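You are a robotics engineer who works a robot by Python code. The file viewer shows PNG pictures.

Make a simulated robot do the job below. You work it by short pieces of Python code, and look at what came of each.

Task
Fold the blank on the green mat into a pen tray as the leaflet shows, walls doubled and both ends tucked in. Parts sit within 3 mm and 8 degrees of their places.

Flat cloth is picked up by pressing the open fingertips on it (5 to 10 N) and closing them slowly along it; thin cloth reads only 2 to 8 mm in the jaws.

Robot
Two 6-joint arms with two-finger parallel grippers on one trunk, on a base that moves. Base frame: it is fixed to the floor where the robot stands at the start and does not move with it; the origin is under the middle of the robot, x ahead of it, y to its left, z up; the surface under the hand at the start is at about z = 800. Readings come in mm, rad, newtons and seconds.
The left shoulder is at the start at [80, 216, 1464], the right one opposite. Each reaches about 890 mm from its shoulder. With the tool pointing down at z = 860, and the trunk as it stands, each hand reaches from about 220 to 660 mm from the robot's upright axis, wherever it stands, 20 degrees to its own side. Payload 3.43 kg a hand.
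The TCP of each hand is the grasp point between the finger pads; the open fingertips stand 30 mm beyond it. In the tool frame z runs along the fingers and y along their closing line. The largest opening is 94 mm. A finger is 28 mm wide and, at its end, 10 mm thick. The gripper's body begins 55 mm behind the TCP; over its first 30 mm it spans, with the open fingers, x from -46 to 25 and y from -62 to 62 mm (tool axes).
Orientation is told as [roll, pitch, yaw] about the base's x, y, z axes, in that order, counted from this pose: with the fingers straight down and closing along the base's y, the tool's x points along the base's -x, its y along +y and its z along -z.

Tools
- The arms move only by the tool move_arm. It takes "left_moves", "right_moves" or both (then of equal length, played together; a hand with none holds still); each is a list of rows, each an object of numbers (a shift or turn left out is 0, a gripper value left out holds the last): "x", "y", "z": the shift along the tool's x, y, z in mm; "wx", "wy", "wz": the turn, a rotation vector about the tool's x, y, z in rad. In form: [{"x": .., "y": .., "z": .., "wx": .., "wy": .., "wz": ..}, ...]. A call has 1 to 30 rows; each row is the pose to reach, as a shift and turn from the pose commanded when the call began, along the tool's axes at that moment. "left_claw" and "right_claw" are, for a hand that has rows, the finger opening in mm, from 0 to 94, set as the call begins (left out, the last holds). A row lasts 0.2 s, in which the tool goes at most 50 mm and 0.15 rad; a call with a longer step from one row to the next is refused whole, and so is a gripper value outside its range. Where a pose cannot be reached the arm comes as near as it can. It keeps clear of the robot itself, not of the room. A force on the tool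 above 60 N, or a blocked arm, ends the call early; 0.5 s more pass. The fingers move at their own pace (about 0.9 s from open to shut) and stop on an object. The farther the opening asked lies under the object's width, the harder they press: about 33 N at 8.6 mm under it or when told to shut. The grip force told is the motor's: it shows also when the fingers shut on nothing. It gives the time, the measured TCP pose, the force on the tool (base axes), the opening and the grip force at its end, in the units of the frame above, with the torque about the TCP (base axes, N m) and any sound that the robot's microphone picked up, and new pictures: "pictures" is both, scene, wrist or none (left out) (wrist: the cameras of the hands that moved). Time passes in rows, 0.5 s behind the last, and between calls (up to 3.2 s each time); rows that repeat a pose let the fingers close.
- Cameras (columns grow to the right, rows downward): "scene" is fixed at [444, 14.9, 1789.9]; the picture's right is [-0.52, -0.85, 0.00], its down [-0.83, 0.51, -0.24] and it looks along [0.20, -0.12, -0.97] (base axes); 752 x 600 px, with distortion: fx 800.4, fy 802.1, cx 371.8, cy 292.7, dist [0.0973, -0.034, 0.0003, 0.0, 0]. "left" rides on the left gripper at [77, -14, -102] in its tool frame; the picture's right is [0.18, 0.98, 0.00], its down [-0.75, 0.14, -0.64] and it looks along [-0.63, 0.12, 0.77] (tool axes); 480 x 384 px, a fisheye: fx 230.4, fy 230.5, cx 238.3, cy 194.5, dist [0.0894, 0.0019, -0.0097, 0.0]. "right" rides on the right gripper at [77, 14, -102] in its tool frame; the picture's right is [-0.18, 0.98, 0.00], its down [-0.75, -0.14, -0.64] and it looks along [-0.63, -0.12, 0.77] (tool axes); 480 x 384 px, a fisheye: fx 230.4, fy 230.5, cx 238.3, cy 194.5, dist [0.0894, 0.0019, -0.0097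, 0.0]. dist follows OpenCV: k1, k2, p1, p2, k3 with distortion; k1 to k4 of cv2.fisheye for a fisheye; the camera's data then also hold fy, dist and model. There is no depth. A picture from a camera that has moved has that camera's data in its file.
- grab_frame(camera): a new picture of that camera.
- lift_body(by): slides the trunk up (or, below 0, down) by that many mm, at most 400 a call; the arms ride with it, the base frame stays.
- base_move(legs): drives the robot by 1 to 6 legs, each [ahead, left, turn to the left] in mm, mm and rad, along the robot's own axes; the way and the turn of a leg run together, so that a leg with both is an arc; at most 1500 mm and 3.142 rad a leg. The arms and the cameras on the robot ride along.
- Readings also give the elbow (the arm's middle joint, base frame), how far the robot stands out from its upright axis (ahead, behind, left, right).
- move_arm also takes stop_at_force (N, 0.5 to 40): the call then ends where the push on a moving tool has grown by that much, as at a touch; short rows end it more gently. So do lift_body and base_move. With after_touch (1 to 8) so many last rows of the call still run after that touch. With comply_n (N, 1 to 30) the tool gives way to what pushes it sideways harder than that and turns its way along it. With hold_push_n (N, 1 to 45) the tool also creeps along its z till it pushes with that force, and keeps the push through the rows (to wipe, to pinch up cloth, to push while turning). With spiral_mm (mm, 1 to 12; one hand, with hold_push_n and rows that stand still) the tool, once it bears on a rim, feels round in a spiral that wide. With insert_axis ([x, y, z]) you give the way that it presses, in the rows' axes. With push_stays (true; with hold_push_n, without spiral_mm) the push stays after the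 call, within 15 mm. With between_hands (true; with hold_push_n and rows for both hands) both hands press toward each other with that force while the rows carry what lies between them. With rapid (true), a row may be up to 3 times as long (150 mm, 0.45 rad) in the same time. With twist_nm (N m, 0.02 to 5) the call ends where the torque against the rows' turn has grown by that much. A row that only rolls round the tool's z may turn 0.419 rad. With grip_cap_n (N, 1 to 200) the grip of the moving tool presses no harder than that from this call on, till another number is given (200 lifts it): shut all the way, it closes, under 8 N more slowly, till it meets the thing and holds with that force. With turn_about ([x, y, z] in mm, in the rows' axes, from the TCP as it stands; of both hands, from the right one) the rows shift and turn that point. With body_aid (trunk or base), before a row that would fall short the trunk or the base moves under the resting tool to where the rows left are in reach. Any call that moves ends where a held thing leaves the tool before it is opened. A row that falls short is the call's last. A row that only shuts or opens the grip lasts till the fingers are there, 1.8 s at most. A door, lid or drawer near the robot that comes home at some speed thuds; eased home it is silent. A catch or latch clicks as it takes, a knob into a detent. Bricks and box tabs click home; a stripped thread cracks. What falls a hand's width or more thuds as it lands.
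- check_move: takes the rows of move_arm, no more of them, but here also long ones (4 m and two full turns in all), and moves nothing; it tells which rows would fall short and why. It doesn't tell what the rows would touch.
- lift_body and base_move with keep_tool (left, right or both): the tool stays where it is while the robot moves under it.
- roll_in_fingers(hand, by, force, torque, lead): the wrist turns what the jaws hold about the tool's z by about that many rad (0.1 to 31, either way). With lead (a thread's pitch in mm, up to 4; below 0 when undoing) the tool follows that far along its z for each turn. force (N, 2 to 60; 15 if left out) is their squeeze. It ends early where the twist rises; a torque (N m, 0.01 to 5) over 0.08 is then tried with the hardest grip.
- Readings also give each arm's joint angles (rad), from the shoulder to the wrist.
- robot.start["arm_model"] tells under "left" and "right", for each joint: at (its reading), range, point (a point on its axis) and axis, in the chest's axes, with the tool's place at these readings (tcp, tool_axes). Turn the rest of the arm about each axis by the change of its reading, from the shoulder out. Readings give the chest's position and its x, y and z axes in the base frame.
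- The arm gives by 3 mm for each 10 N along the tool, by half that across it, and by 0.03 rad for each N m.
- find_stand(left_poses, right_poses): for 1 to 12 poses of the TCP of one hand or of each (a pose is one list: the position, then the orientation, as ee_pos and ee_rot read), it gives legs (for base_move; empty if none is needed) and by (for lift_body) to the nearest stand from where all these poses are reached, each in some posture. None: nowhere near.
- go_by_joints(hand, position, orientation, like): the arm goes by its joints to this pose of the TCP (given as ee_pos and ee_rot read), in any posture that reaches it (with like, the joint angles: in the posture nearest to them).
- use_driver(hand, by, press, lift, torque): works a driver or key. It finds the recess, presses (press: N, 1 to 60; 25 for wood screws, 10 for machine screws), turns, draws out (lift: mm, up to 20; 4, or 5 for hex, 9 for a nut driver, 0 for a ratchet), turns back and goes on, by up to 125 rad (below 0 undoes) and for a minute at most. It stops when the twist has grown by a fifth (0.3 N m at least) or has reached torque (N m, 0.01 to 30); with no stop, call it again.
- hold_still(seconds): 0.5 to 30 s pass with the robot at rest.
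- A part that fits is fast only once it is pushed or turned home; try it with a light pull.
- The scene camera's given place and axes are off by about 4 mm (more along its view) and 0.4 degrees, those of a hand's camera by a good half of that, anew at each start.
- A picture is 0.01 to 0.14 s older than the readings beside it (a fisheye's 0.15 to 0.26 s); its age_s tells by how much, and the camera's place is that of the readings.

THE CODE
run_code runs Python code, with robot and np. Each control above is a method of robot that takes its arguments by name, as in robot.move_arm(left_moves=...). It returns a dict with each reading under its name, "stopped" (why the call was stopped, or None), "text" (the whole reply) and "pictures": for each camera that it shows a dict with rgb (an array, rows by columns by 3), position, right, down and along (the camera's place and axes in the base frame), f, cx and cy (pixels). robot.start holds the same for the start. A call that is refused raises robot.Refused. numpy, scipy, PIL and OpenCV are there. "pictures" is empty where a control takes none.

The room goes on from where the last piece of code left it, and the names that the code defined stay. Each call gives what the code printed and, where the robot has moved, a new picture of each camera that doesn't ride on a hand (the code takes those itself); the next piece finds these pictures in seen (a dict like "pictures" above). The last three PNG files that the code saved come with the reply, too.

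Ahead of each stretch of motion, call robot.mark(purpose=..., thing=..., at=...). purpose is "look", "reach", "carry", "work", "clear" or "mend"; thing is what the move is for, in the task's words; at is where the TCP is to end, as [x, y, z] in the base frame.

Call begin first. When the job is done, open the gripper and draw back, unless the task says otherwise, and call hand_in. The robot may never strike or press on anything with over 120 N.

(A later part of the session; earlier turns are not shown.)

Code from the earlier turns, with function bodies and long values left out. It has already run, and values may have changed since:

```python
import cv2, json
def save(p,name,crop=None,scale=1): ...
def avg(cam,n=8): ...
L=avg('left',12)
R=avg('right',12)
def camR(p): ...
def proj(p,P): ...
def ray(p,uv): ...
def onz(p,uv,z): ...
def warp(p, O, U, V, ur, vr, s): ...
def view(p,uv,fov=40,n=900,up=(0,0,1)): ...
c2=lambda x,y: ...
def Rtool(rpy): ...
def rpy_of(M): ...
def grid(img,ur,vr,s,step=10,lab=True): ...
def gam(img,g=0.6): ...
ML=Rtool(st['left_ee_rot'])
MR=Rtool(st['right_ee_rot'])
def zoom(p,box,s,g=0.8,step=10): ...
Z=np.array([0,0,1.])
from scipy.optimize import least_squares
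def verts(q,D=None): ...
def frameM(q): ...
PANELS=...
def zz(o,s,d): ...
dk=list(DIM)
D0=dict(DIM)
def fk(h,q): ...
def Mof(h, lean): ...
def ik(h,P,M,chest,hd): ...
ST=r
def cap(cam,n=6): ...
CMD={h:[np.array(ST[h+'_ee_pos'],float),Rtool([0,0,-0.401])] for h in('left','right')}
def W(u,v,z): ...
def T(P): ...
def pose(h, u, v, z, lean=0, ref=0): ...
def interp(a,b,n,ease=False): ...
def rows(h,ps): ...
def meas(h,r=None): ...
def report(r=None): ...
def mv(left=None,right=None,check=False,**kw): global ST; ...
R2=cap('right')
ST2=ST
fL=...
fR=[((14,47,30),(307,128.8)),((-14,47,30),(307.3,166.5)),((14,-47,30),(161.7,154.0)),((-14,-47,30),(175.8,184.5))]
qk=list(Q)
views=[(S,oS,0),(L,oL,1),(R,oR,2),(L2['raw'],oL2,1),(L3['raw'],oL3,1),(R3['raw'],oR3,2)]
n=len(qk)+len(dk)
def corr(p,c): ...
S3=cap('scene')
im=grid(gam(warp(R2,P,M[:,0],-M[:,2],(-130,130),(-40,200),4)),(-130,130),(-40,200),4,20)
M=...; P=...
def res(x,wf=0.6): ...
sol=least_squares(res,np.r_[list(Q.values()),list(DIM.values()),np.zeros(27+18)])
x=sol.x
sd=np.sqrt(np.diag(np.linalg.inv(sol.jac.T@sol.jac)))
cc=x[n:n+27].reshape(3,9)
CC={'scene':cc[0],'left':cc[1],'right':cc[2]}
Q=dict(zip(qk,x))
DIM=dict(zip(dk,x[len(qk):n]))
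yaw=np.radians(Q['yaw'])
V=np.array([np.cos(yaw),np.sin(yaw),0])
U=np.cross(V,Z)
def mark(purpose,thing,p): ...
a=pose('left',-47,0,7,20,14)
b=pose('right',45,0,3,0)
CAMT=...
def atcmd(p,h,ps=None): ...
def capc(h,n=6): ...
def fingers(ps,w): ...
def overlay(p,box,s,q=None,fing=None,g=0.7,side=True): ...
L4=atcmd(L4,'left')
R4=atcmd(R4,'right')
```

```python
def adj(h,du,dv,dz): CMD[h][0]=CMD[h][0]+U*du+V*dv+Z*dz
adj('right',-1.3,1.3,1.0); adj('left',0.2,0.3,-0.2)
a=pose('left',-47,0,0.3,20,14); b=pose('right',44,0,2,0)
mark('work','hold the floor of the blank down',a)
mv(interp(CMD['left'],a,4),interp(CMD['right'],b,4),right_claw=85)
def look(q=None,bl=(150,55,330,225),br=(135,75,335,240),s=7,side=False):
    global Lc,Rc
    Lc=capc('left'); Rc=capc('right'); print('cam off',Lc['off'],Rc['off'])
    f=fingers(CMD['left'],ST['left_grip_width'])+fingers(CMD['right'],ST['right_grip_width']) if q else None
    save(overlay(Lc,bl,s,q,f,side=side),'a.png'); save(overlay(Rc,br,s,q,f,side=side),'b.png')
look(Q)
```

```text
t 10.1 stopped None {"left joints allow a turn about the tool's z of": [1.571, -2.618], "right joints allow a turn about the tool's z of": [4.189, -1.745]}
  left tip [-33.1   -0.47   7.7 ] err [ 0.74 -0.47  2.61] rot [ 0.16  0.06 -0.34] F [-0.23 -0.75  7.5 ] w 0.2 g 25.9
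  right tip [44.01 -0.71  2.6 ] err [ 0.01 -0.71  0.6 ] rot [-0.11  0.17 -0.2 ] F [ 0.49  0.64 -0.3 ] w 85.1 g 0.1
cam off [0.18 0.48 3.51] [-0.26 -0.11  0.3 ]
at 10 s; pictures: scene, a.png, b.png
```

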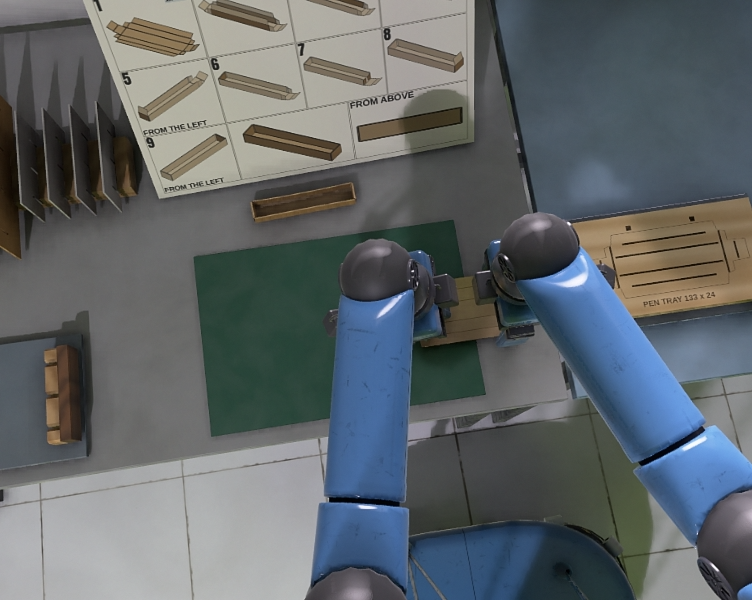

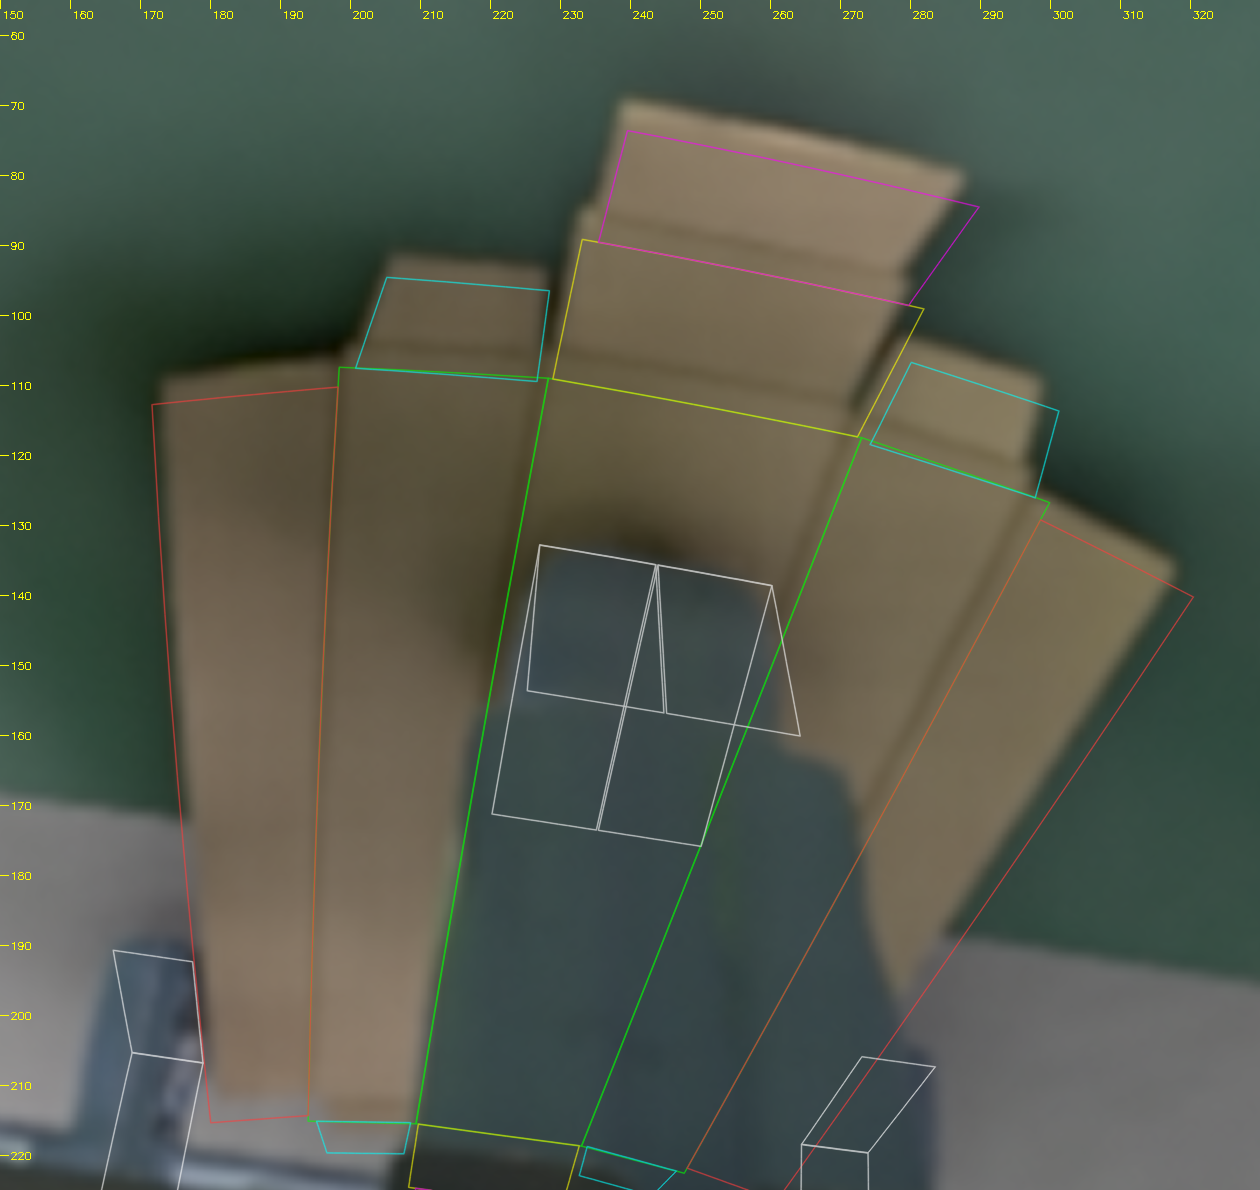

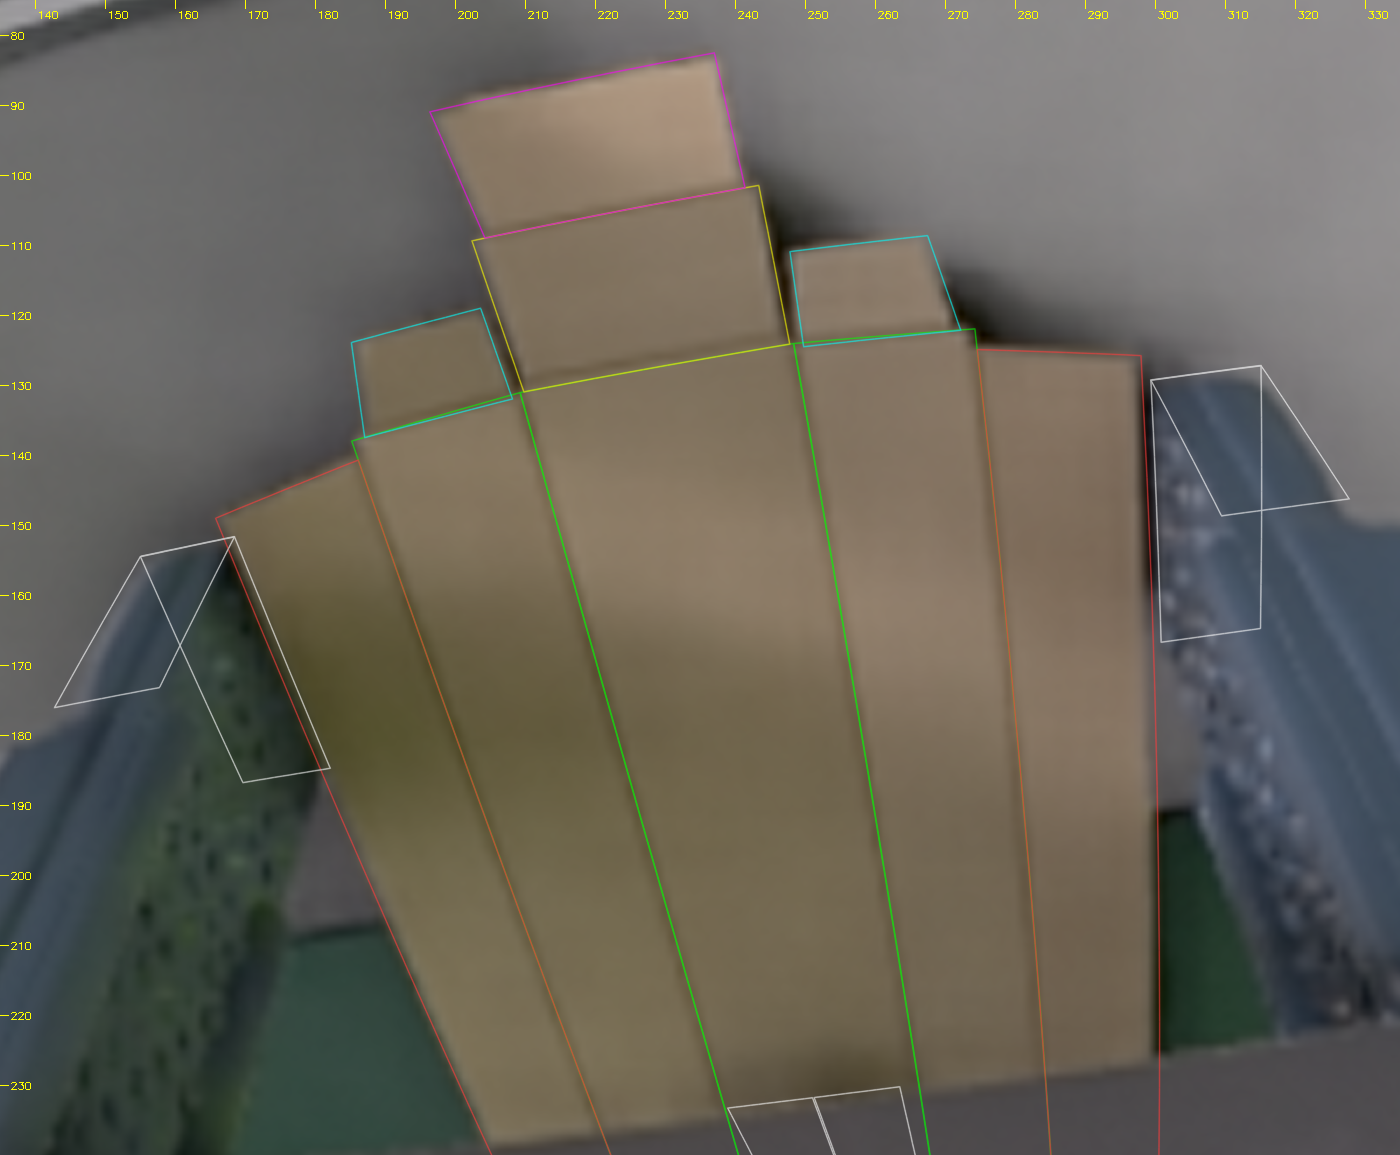

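```python
ps=[pose('right',44,0,2+d,0) for d in(0.1,0.3,0.8,1.6,2.6,3.8,5,6.2,7.2,8)]
mark('work','fold both long walls up',ps[-1])
r=mv(None,ps,right_claw=68,grip_cap_n=5)
def act(h):
    # commanded pose plus the arm's give under the measured force
    P,M=CMD[h]; f=M.T@np.array(ST[h+'_wrist_force'])
    if np.linalg.norm(f)<2: return [P,M]
    return [P+M@(f*np.array([.17,.17,.35])),M]
def capc(h,n=6): return atcmd(cap(h,n),h,act(h))
def look(q=None,bl=(150,55,330,225),br=(135,75,335,240),s=6,side=False,new=True):
    global Lc,Rc
    if new: Lc=capc('left'); Rc=capc('right'); print('cam off',Lc['off'],Rc['off'])
    f=fingers(act('left'),ST['left_grip_width'])+fingers(act('right'),ST['right_grip_width']) if q else None
    save(overlay(Lc,bl,s,q,f,side=side),'a.png'); save(overlay(Rc,br,s,q,f,side=side),'b.png')
look()
```

```text
t 12.5 stopped stopped in row 5 (right hand): the held thing left the tool; the commanded pose is now the measured one {"right joints allow a turn about the tool's z of": [4.189, -1.745], 'stopped in row 5 (right hand)': 'the held thing left the tool; the commanded pose is now the measured one'}
  left tip [-33.29  -0.47   7.88] err [ 0.55 -0.47  2.79] rot [ 0.05  0.18 -0.32] F [0.15 0.17 1.5 ] w 0.2 g 26.4
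  right tip [43.75 -1.84  3.2 ] err [-0.25 -1.84 -6.8 ] rot [ 0.    0.17 -0.2 ] F [-0.02  0.32 -0.6 ] w 67.4 g 0.2
cam off [0.2  0.7  3.91] [ 1.33 -1.83 -7.4 ]
at 13 s; pictures: scene, a.png, b.png
```

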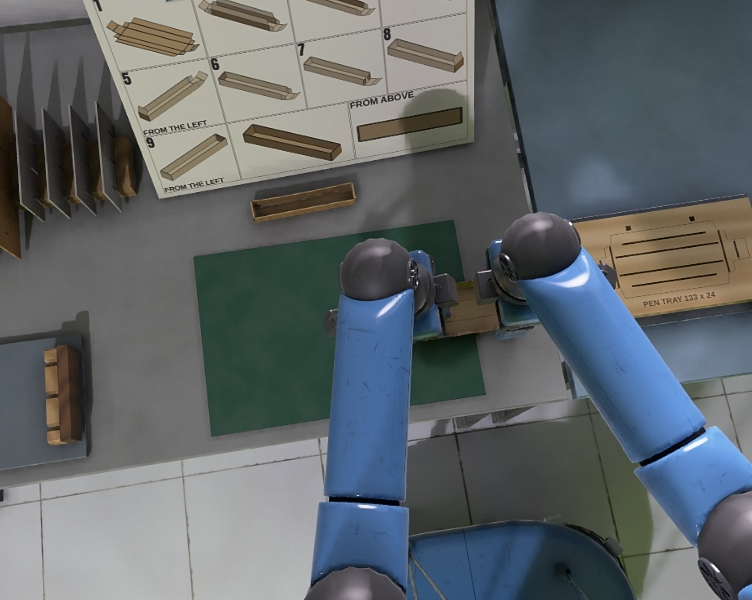

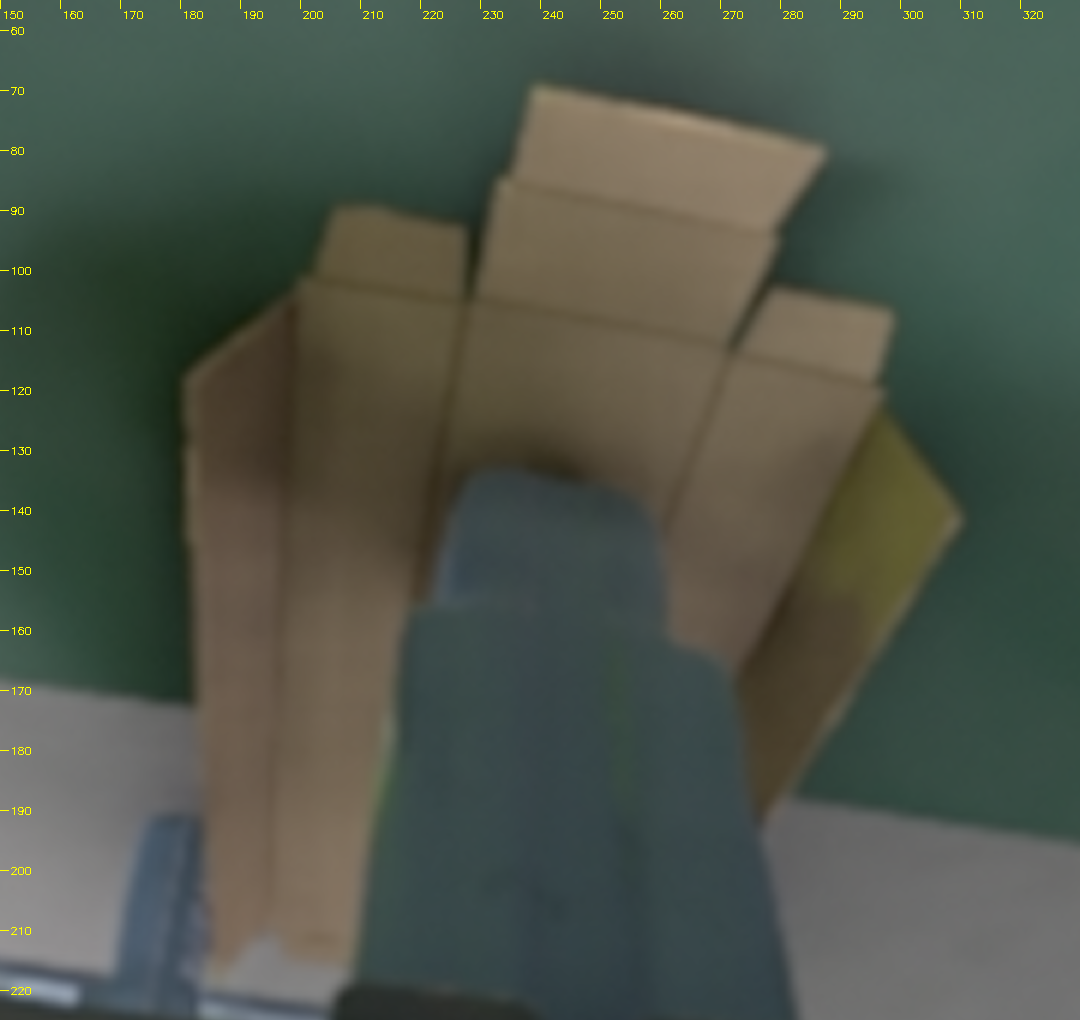

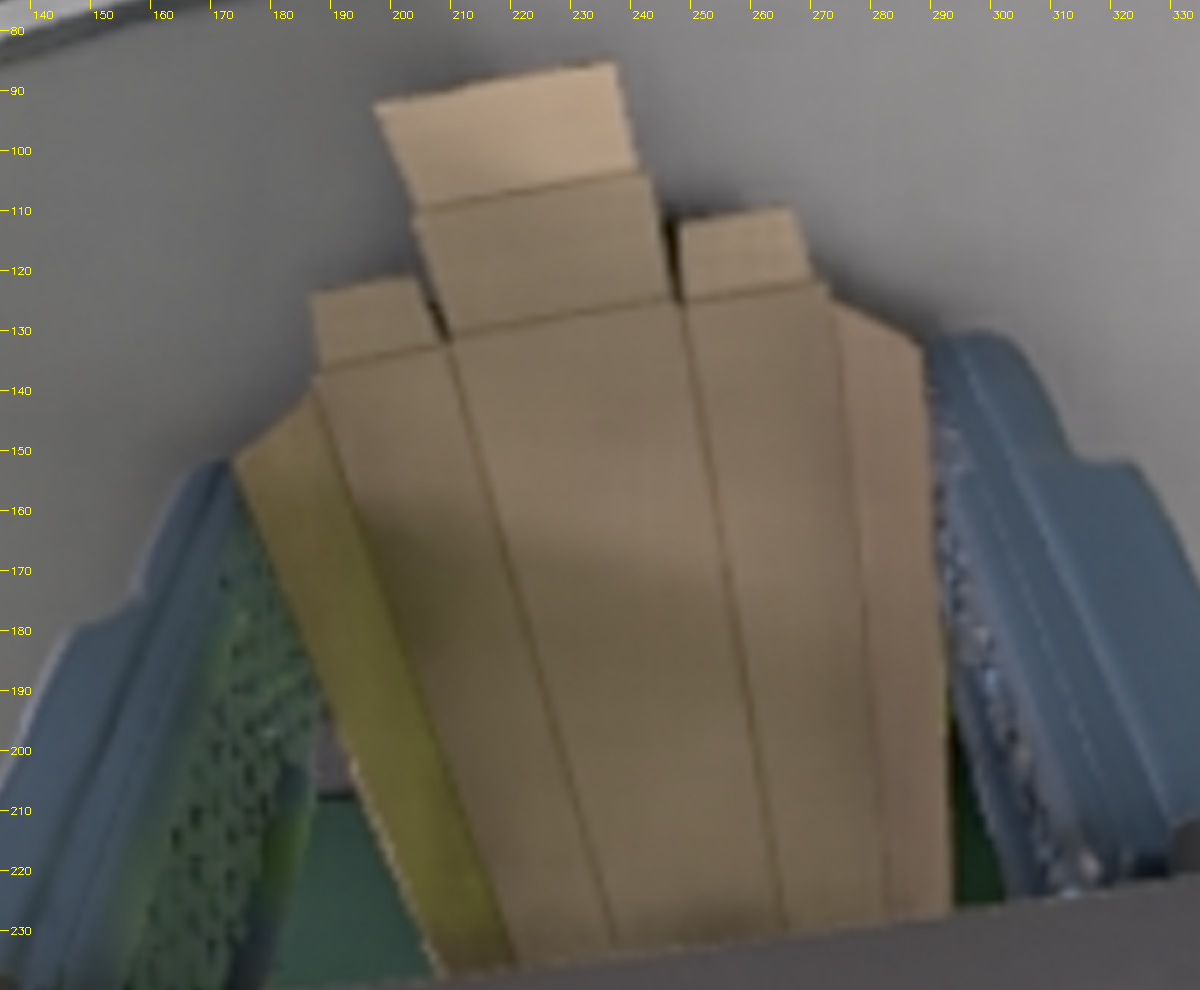

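```python
CMD['right']=pose('right',44.4,-1.0,2.9,0); CMD['left']=pose('left',-46.7,0.1,2.6,20,14)
Lc=atcmd(Lc,'left'); Rc=atcmd(Rc,'right')
def fit(q0,vs_,free,sig=None,so=0.7,show=True):
    sig=sig or {}
    def res(x):
        q=dict(q0); q.update(zip(free,x)); e=x[len(free):].reshape(-1,3); vs=verts(q); r=[]
        for (p,o),ee in zip(vs_,e): r+=list(((proj(p,[vs[k]-ee@np.array([U,V,Z]) for k in o])-np.array(list(o.values())))/0.5).ravel())
        r+=list(e.ravel()/so)+[(q[k]-q0[k])/sig.get(k,60) for k in free]
        return np.array(r)
    s=least_squares(res,np.r_[[q0[k] for k in free],np.zeros(3*len(vs_))]); sd=np.sqrt(np.diag(np.linalg.inv(s.jac.T@s.jac)))
    q=dict(q0); q.update(zip(free,s.x)); e=s.x[len(free):].reshape(-1,3)
    if show:
        print('; '.join('%s %.1f+-%.1f'%a for a in zip(free,s.x,sd))); print('centre',T([q['x'],q['y'],q['z']]),'hand offs',e.tolist() and np.round(e,2).tolist(),'rms',round(float(np.sqrt(np.mean(s.fun**2))),2))
        ks=[(i,k) for i,(p,o) in enumerate(vs_) for k in o]; rr=s.fun[:2*len(ks)].reshape(-1,2)*.5
        print('outliers',[(k,np.round(a,1).tolist()) for k,a in zip(ks,rr) if np.hypot(*a)>1.2])
    return q,e
o1=zz((150,55),6,dict(tNL=(533,85),tFL=(828,148),nNL=(497,178),nFL=(780,234),bNL=(470,300),bFL=(732,350),wNL=(299,277),wFL=(885,392),i1NL=(184,373),i1FL=(963,518),e1NL=(335,206),e1FL=(897,313),i1NR=(217,982)))
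o2=zz((135,75),6,dict(tFR=(374,103),tNR=(616,61),nFR=(410,215),nNR=(650,168),bFR=(448,342),bNR=(680,300),wFR=(314,384),wNR=(828,282),i1FR=(233,457),i1NR=(921,348),e1FR=(310,293),e1NR=(795,206)))
Q,e=fit(Q,[(Lc,o1),(Rc,o2)],['wF','wN','iF','iN'])
```

```text
wF 1.4+-1.0; wN 1.0+-1.0; iF 57.7+-1.7; iN 58.2+-1.5
centre [0.   0.   2.69] hand offs [[-0.43, 0.33, 1.35], [1.18, 0.82, 1.14]] rms 0.98
outliers [((1, 'wFR'), [-0.7, -1.5]), ((1, 'i1FR'), [-0.2, 1.4])]
at 13 s; pictures: none, as the robot has not moved
```

```python
CMD['right']=pose('right',44.8,-0.4,3.4,0); CMD['left']=pose('left',-46.8,0.3,3.0,20,14)
ZH=2.4
def arc(dv0=22.5,z0=1.0):
    o=[]
    for al in(6,12,18,25,32):
        a=np.radians(al+27); o.append((25.5*np.cos(a),z0+1.08*(25.5*np.sin(a)-12.0)))
    r=np.hypot(*o[-1]); a0=np.arctan2(o[-1][1],o[-1][0])
    for d in(9,18): o.append((r*np.cos(a0+np.radians(d)),r*np.sin(a0+np.radians(d))))
    return o
w=67.6
pr=[pose('right',44.8,-0.2,3.4,0)]*2+[pose('right',44.8,12.3+dv-w/2,ZH+z,0) for dv,z in arc()]
pl=[pose('left',-46.8,0.3,1.8,20,14)]+[pose('left',-46.8,0.3,0.8,20,14)]*(len(pr)-1)
mark('work','fold the far long wall up',pr[-1])
r=mv(pl,pr); look()
```

```text
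t 14.6 stopped None {"left joints allow a turn about the tool's z of": [1.571, -4.363], "right joints allow a turn about the tool's z of": [4.189, -1.745]}
  left tip [-33.24  -0.3    7.68] err [ 0.41 -0.6   2.09] rot [ 0.16  0.18 -0.4 ] F [ 0.1 -0.5  7.2] w 0.2 g 25.9
  right tip [ 44.87 -13.37  18.6 ] err [ 0.07 -0.76  1.07] rot [ 0.06  0.23 -0.2 ] F [0.15 0.17 0.1 ] w 67.4 g 0.1
cam off [0.32 0.67 0.75] [ 0.5  -1.6   1.47]
at 15 s; pictures: scene, a.png, b.png
```

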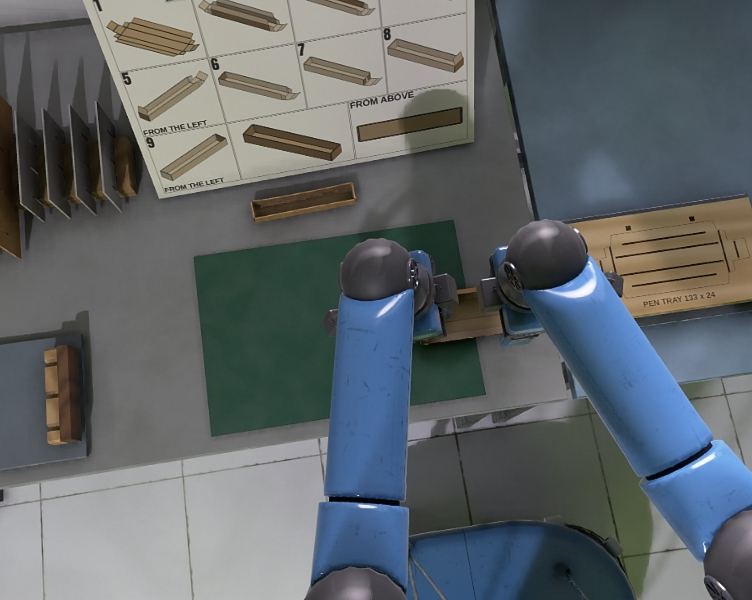

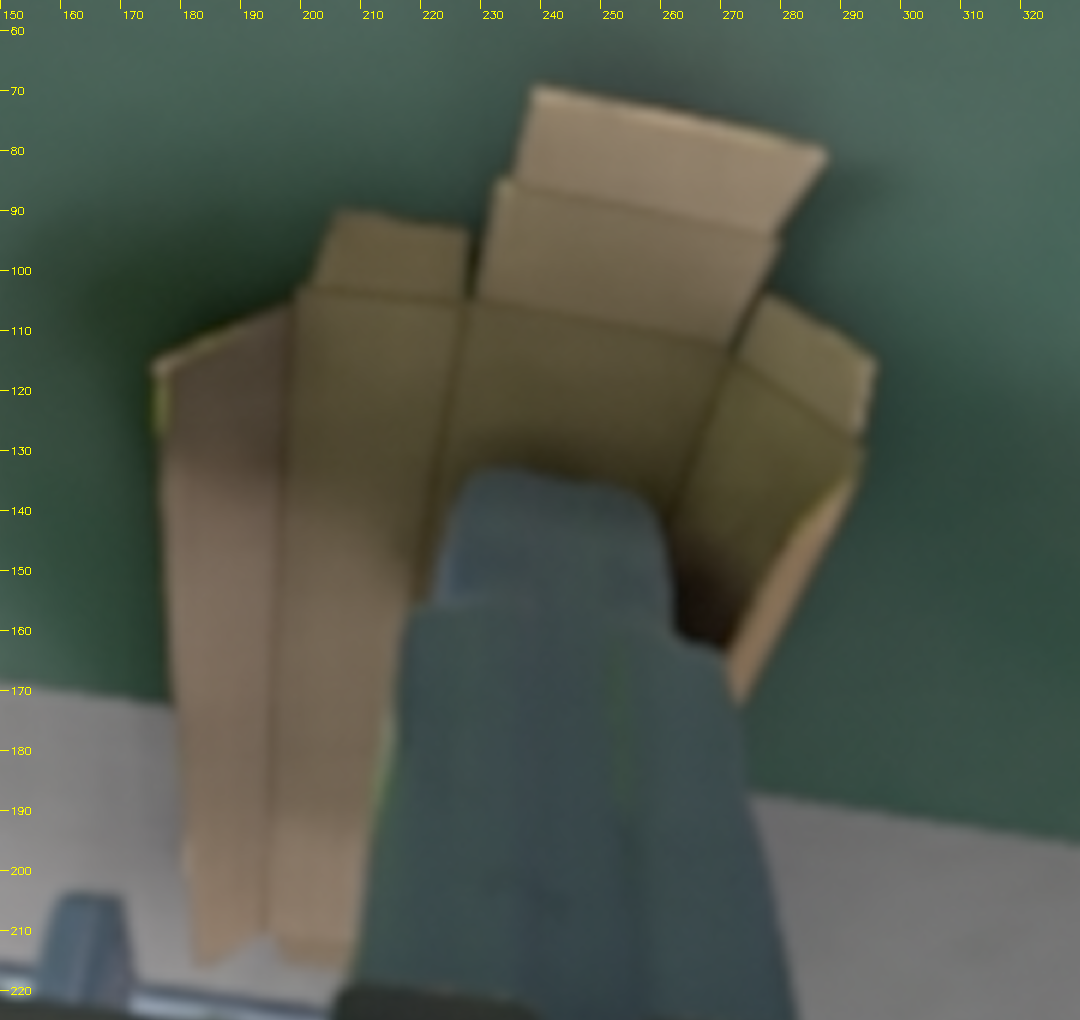

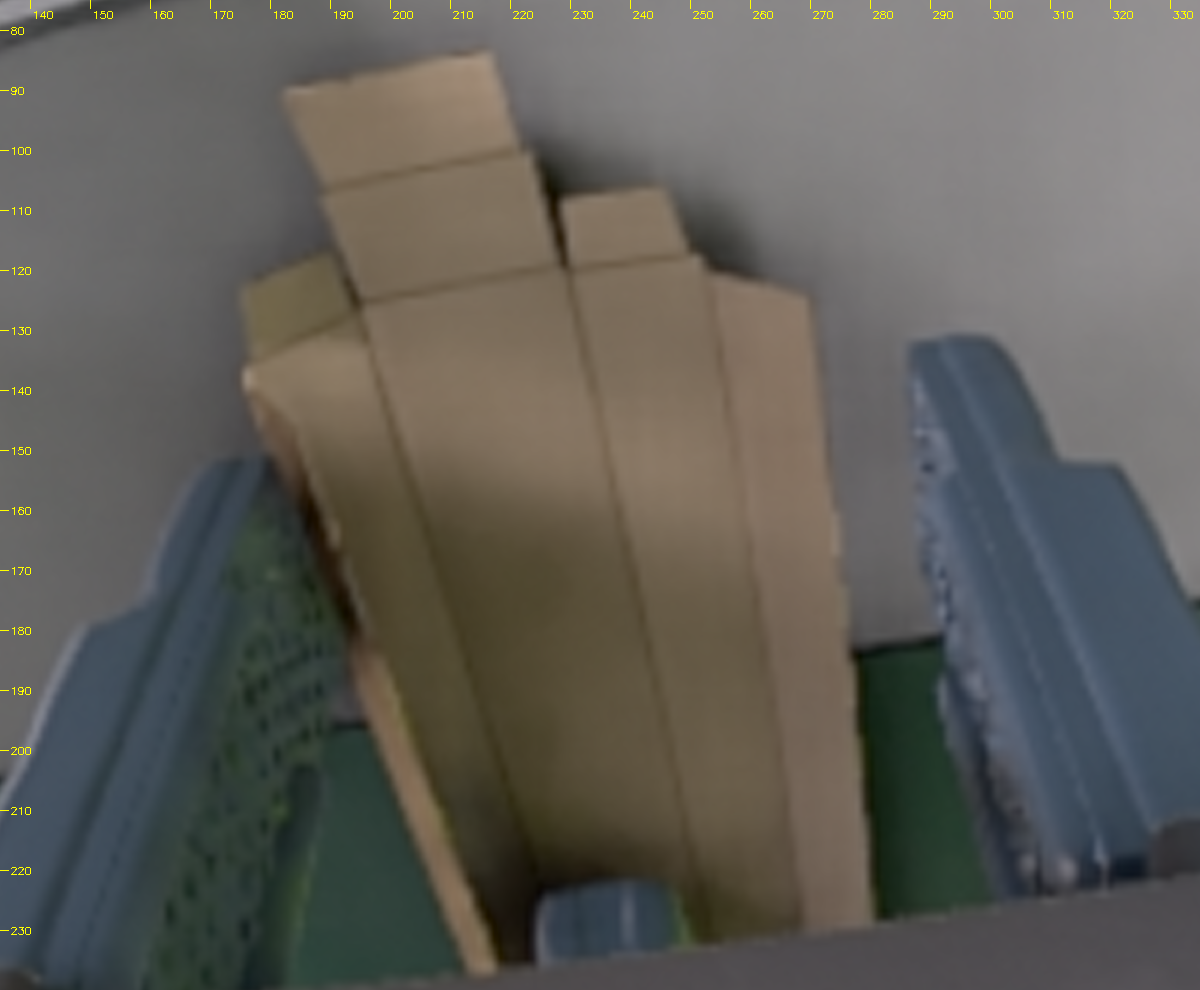

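```python
o1=zz((150,55),6,dict(tNL=(533,85),tFL=(828,150),nNL=(497,178),nFL=(780,234),bNL=(470,300),bFL=(732,350),wNL=(297,288),wFL=(865,450),i1NL=(160,372),i1FL=(802,528),e1NL=(335,208),e1FL=(877,362),i1NR=(198,970)))
o2=zz((135,75),6,dict(tFR=(283,90),tNR=(492,51),nFR=(319,195),nNR=(531,148),bFR=(360,305),bNR=(566,268),wFR=(247,370),wNR=(703,256),i1FR=(296,412),i1NR=(810,293),e1FR=(239,288),e1NR=(665,185)))
Q,e=fit(Q,[(Lc,o1),(Rc,o2)],['wF','wN','iF','iN'])
```

```text
wF 32.1+-0.9; wN 7.0+-1.0; iF 92.4+-1.4; iN 36.5+-1.9
centre [0.   0.   2.69] hand offs [[-0.23, 0.08, 1.2], [0.79, 0.33, 1.32]] rms 1.41
outliers [((0, 'wFL'), [1.5, -1.4]), ((0, 'i1FL'), [-2.4, 1.9]), ((0, 'e1FL'), [0.4, -1.4]), ((1, 'wFR'), [-1.1, -0.9]), ((1, 'i1FR'), [-0.5, 1.5])]
at 15 s; pictures: none, as the robot has not moved
```

```python
save(overlay(Lc,(250,90,315,185),11,Q),'a.png'); save(overlay(Rc,(160,105,230,240),8,Q,fingers(CMD['right'],67.4)),'b.png')
Sc=cap('scene'); save(overlay(Sc,(420,270,520,350),8,Q),'c.png')
```

```text
at 15 s; pictures: a.png, b.png, c.png
```

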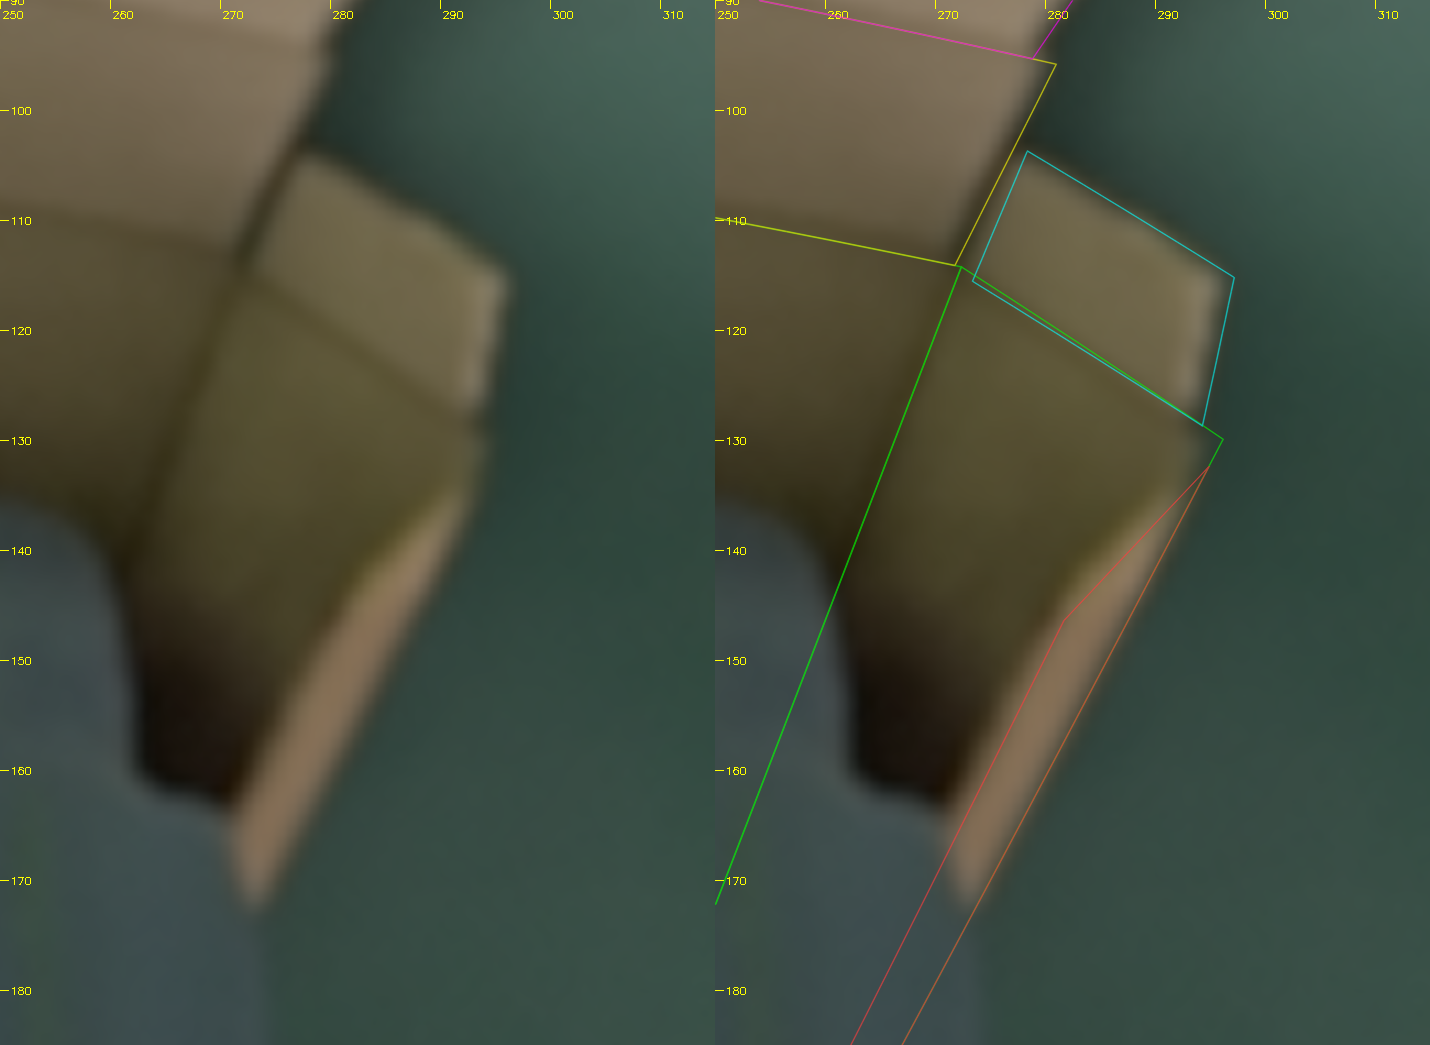

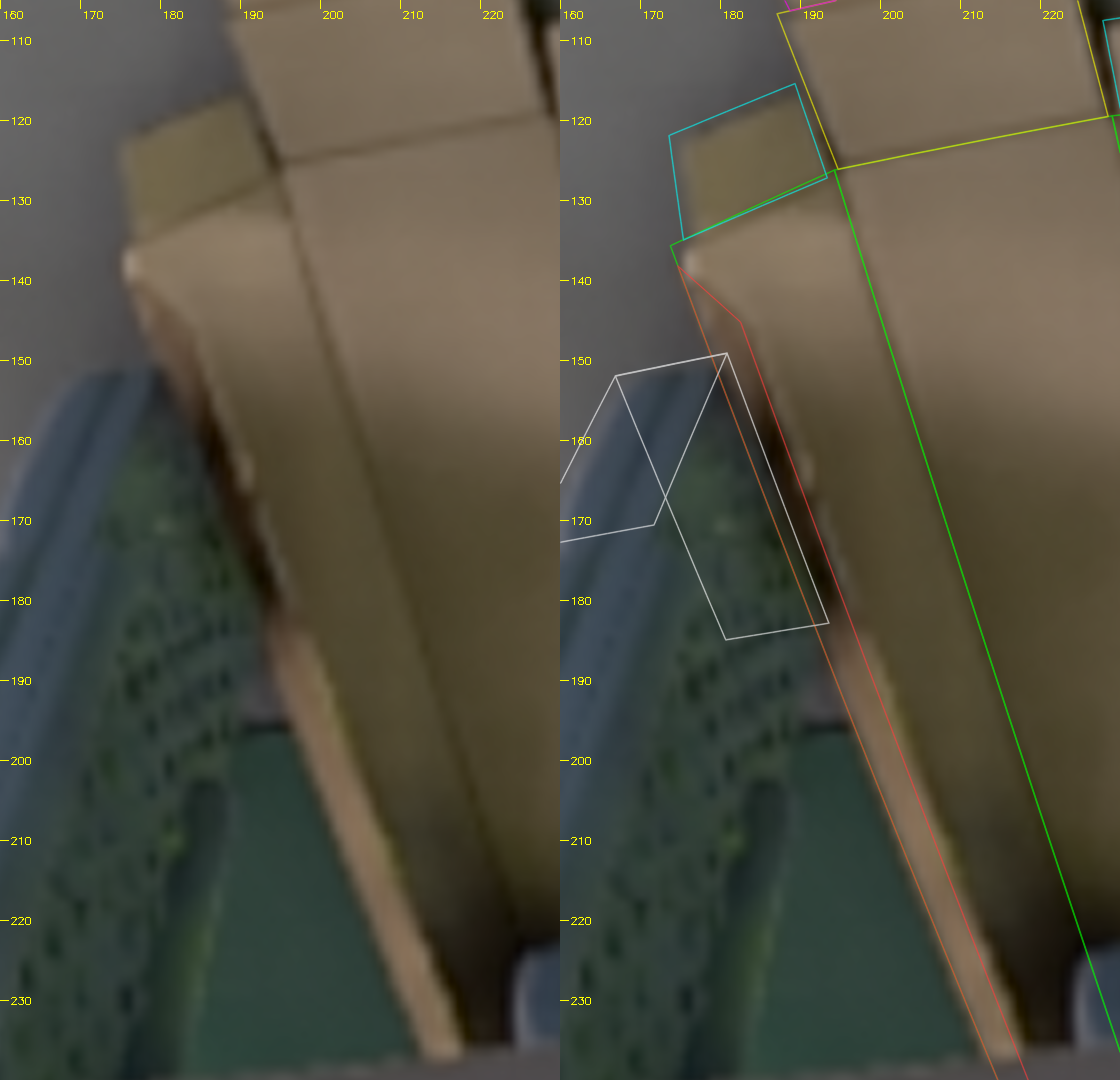

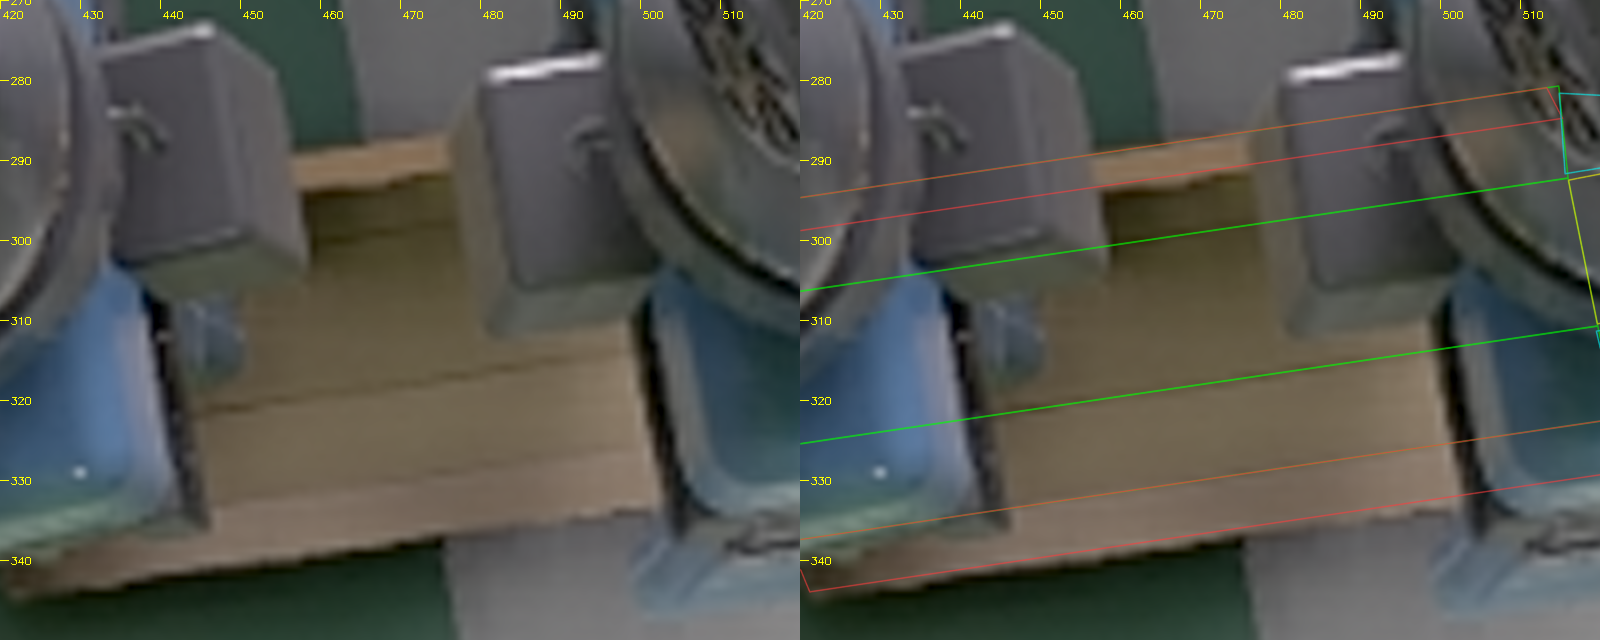

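```python
adj('right',0.3,-0.4,0.9)
w=84
pr=[pose('right',45,v,z,0) for v,z in((-11,17.8),(-8.5,16),(-6,13.5),(-4,10),(-2,6),(0.5,3),(2.5,1.9))]
pr+=[pose('right',45,-(12.5+dv-w/2),ZH+z,0) for dv,z in((25.5,-0.5),(22.5,2.5),(19.8,5.3),(17.5,7.5),(15.3,9.5),(13,11),(10.8,12.5),(8.4,13.5))]
mark('work','fold the near long wall up',pr[-1])
r=mv(None,pr,right_claw=84,grip_cap_n=10); look()
```

```text
t 18.8 stopped None {"right joints allow a turn about the tool's z of": [4.189, -1.745]}
  left tip [-34.17   0.3    7.1 ] err [-0.53  0.    1.51] rot [ 0.22  0.06 -0.32] F [-0.07 -0.35  6.4 ] w 0.2 g 26.3
  right tip [44.73 21.16 14.9 ] err [-0.27  0.06 -1.  ] rot [-0.11  0.17 -0.14] F [-0.01 -1.52  1.5 ] w 84.3 g 0.3
cam off [-0.23  1.4   0.6 ] [ 0.36  0.32 -1.42]
at 19 s; pictures: scene, a.png, b.png
```

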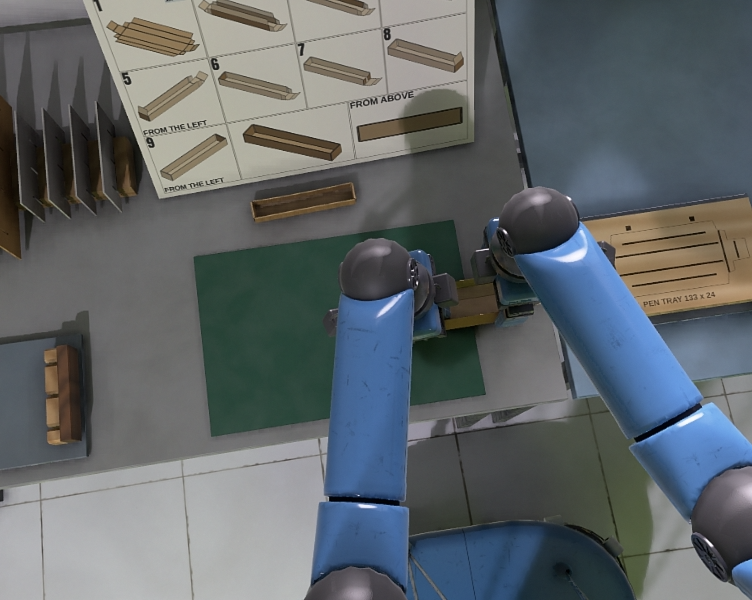

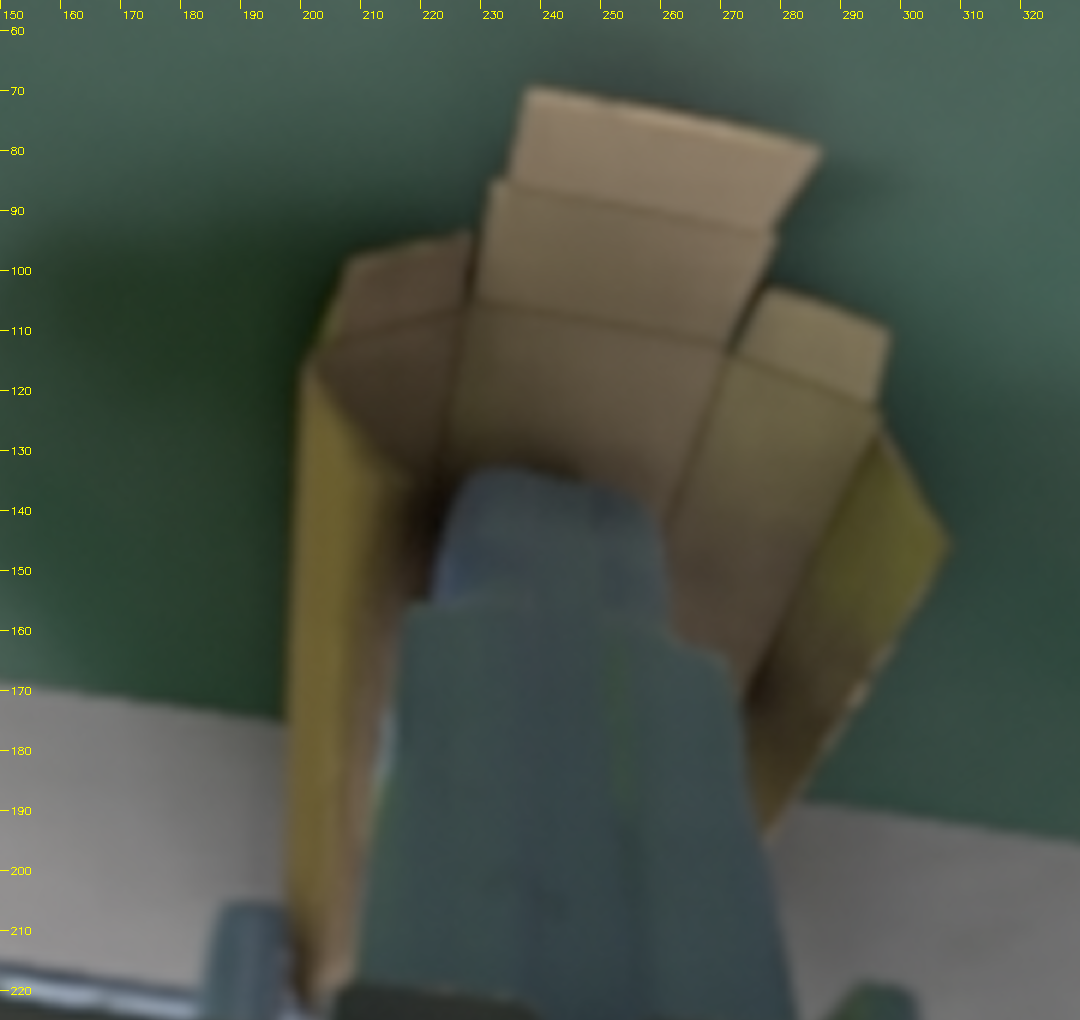

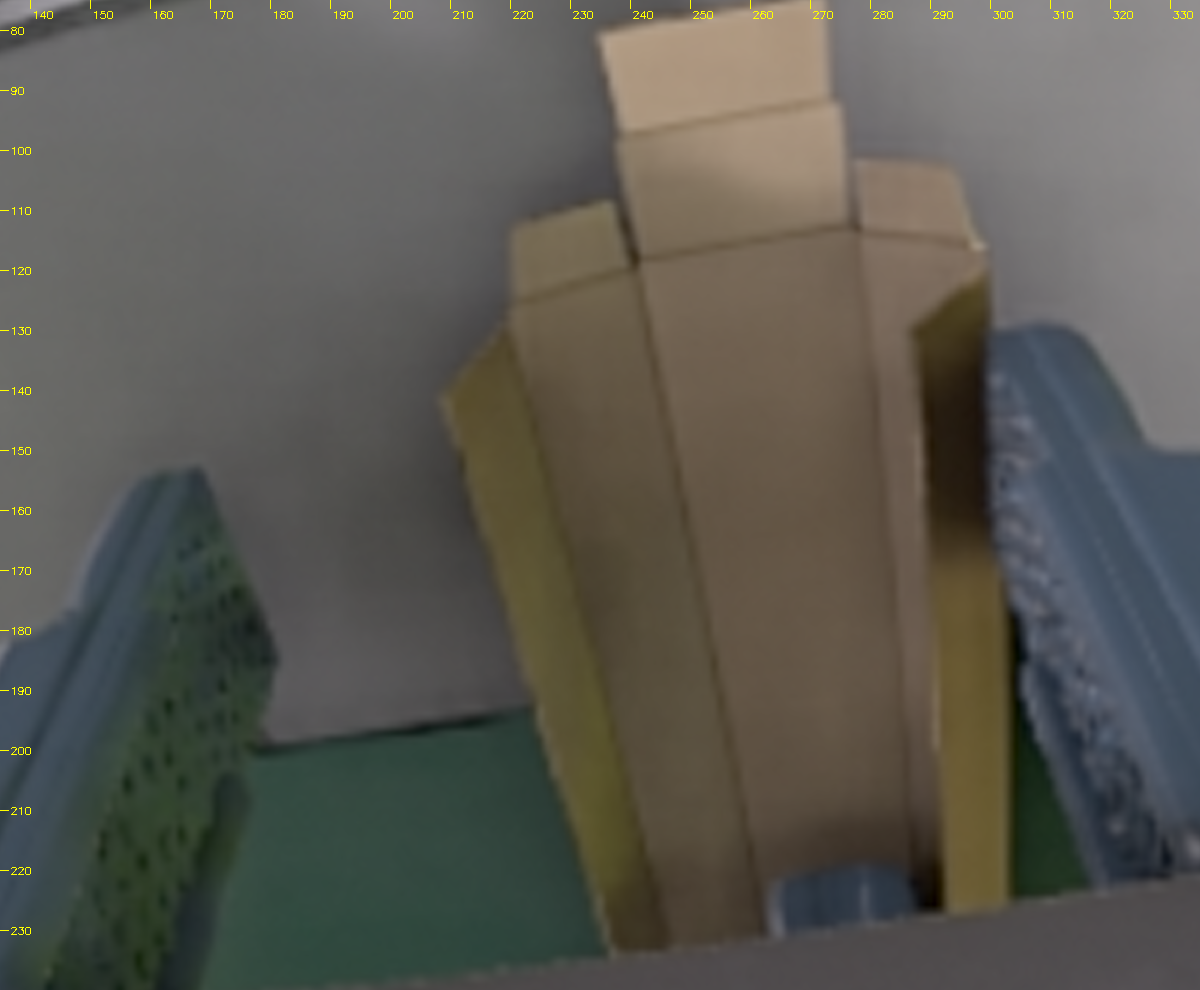

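```python
o1=zz((150,55),6,dict(tNL=(526,86),tFL=(823,148),nNL=(492,180),nFL=(778,234),bNL=(468,302),bFL=(731,350),wNL=(310,355),wFL=(879,408),i1NL=(372,468),i1FL=(951,545),e1NL=(347,257),e1FL=(892,331)))
o2=zz((135,75),6,dict(tFR=(597,33),nFR=(615,139),nNR=(841,100),bFR=(636,263),bNR=(858,230),wFR=(508,312),wNR=(987,245),i1FR=(443,400),i1NR=(912,330),e1FR=(511,226),e1NR=(955,165)))
Q,e=fit(Q,[(Lc,o1),(Rc,o2)],['wF','wN','iF','iN'])
Sc=cap('scene'); save(overlay(Sc,(420,270,520,350),8,Q),'c.png')
```

```text
wF 14.8+-1.0; wN 36.3+-0.8; iF 48.6+-1.8; iN 92.3+-1.3
centre [0.   0.   2.69] hand offs [[0.23, 0.73, 0.69], [0.85, -1.35, 0.03]] rms 1.44
outliers [((0, 'wNL'), [-0.8, -1.7]), ((0, 'wFL'), [0.9, 1.0]), ((0, 'i1NL'), [2.4, 1.0]), ((1, 'wFR'), [-1.0, -0.8]), ((1, 'i1FR'), [-0.2, -1.5]), ((1, 'i1NR'), [2.4, -0.4])]
at 20 s; pictures: c.png
```

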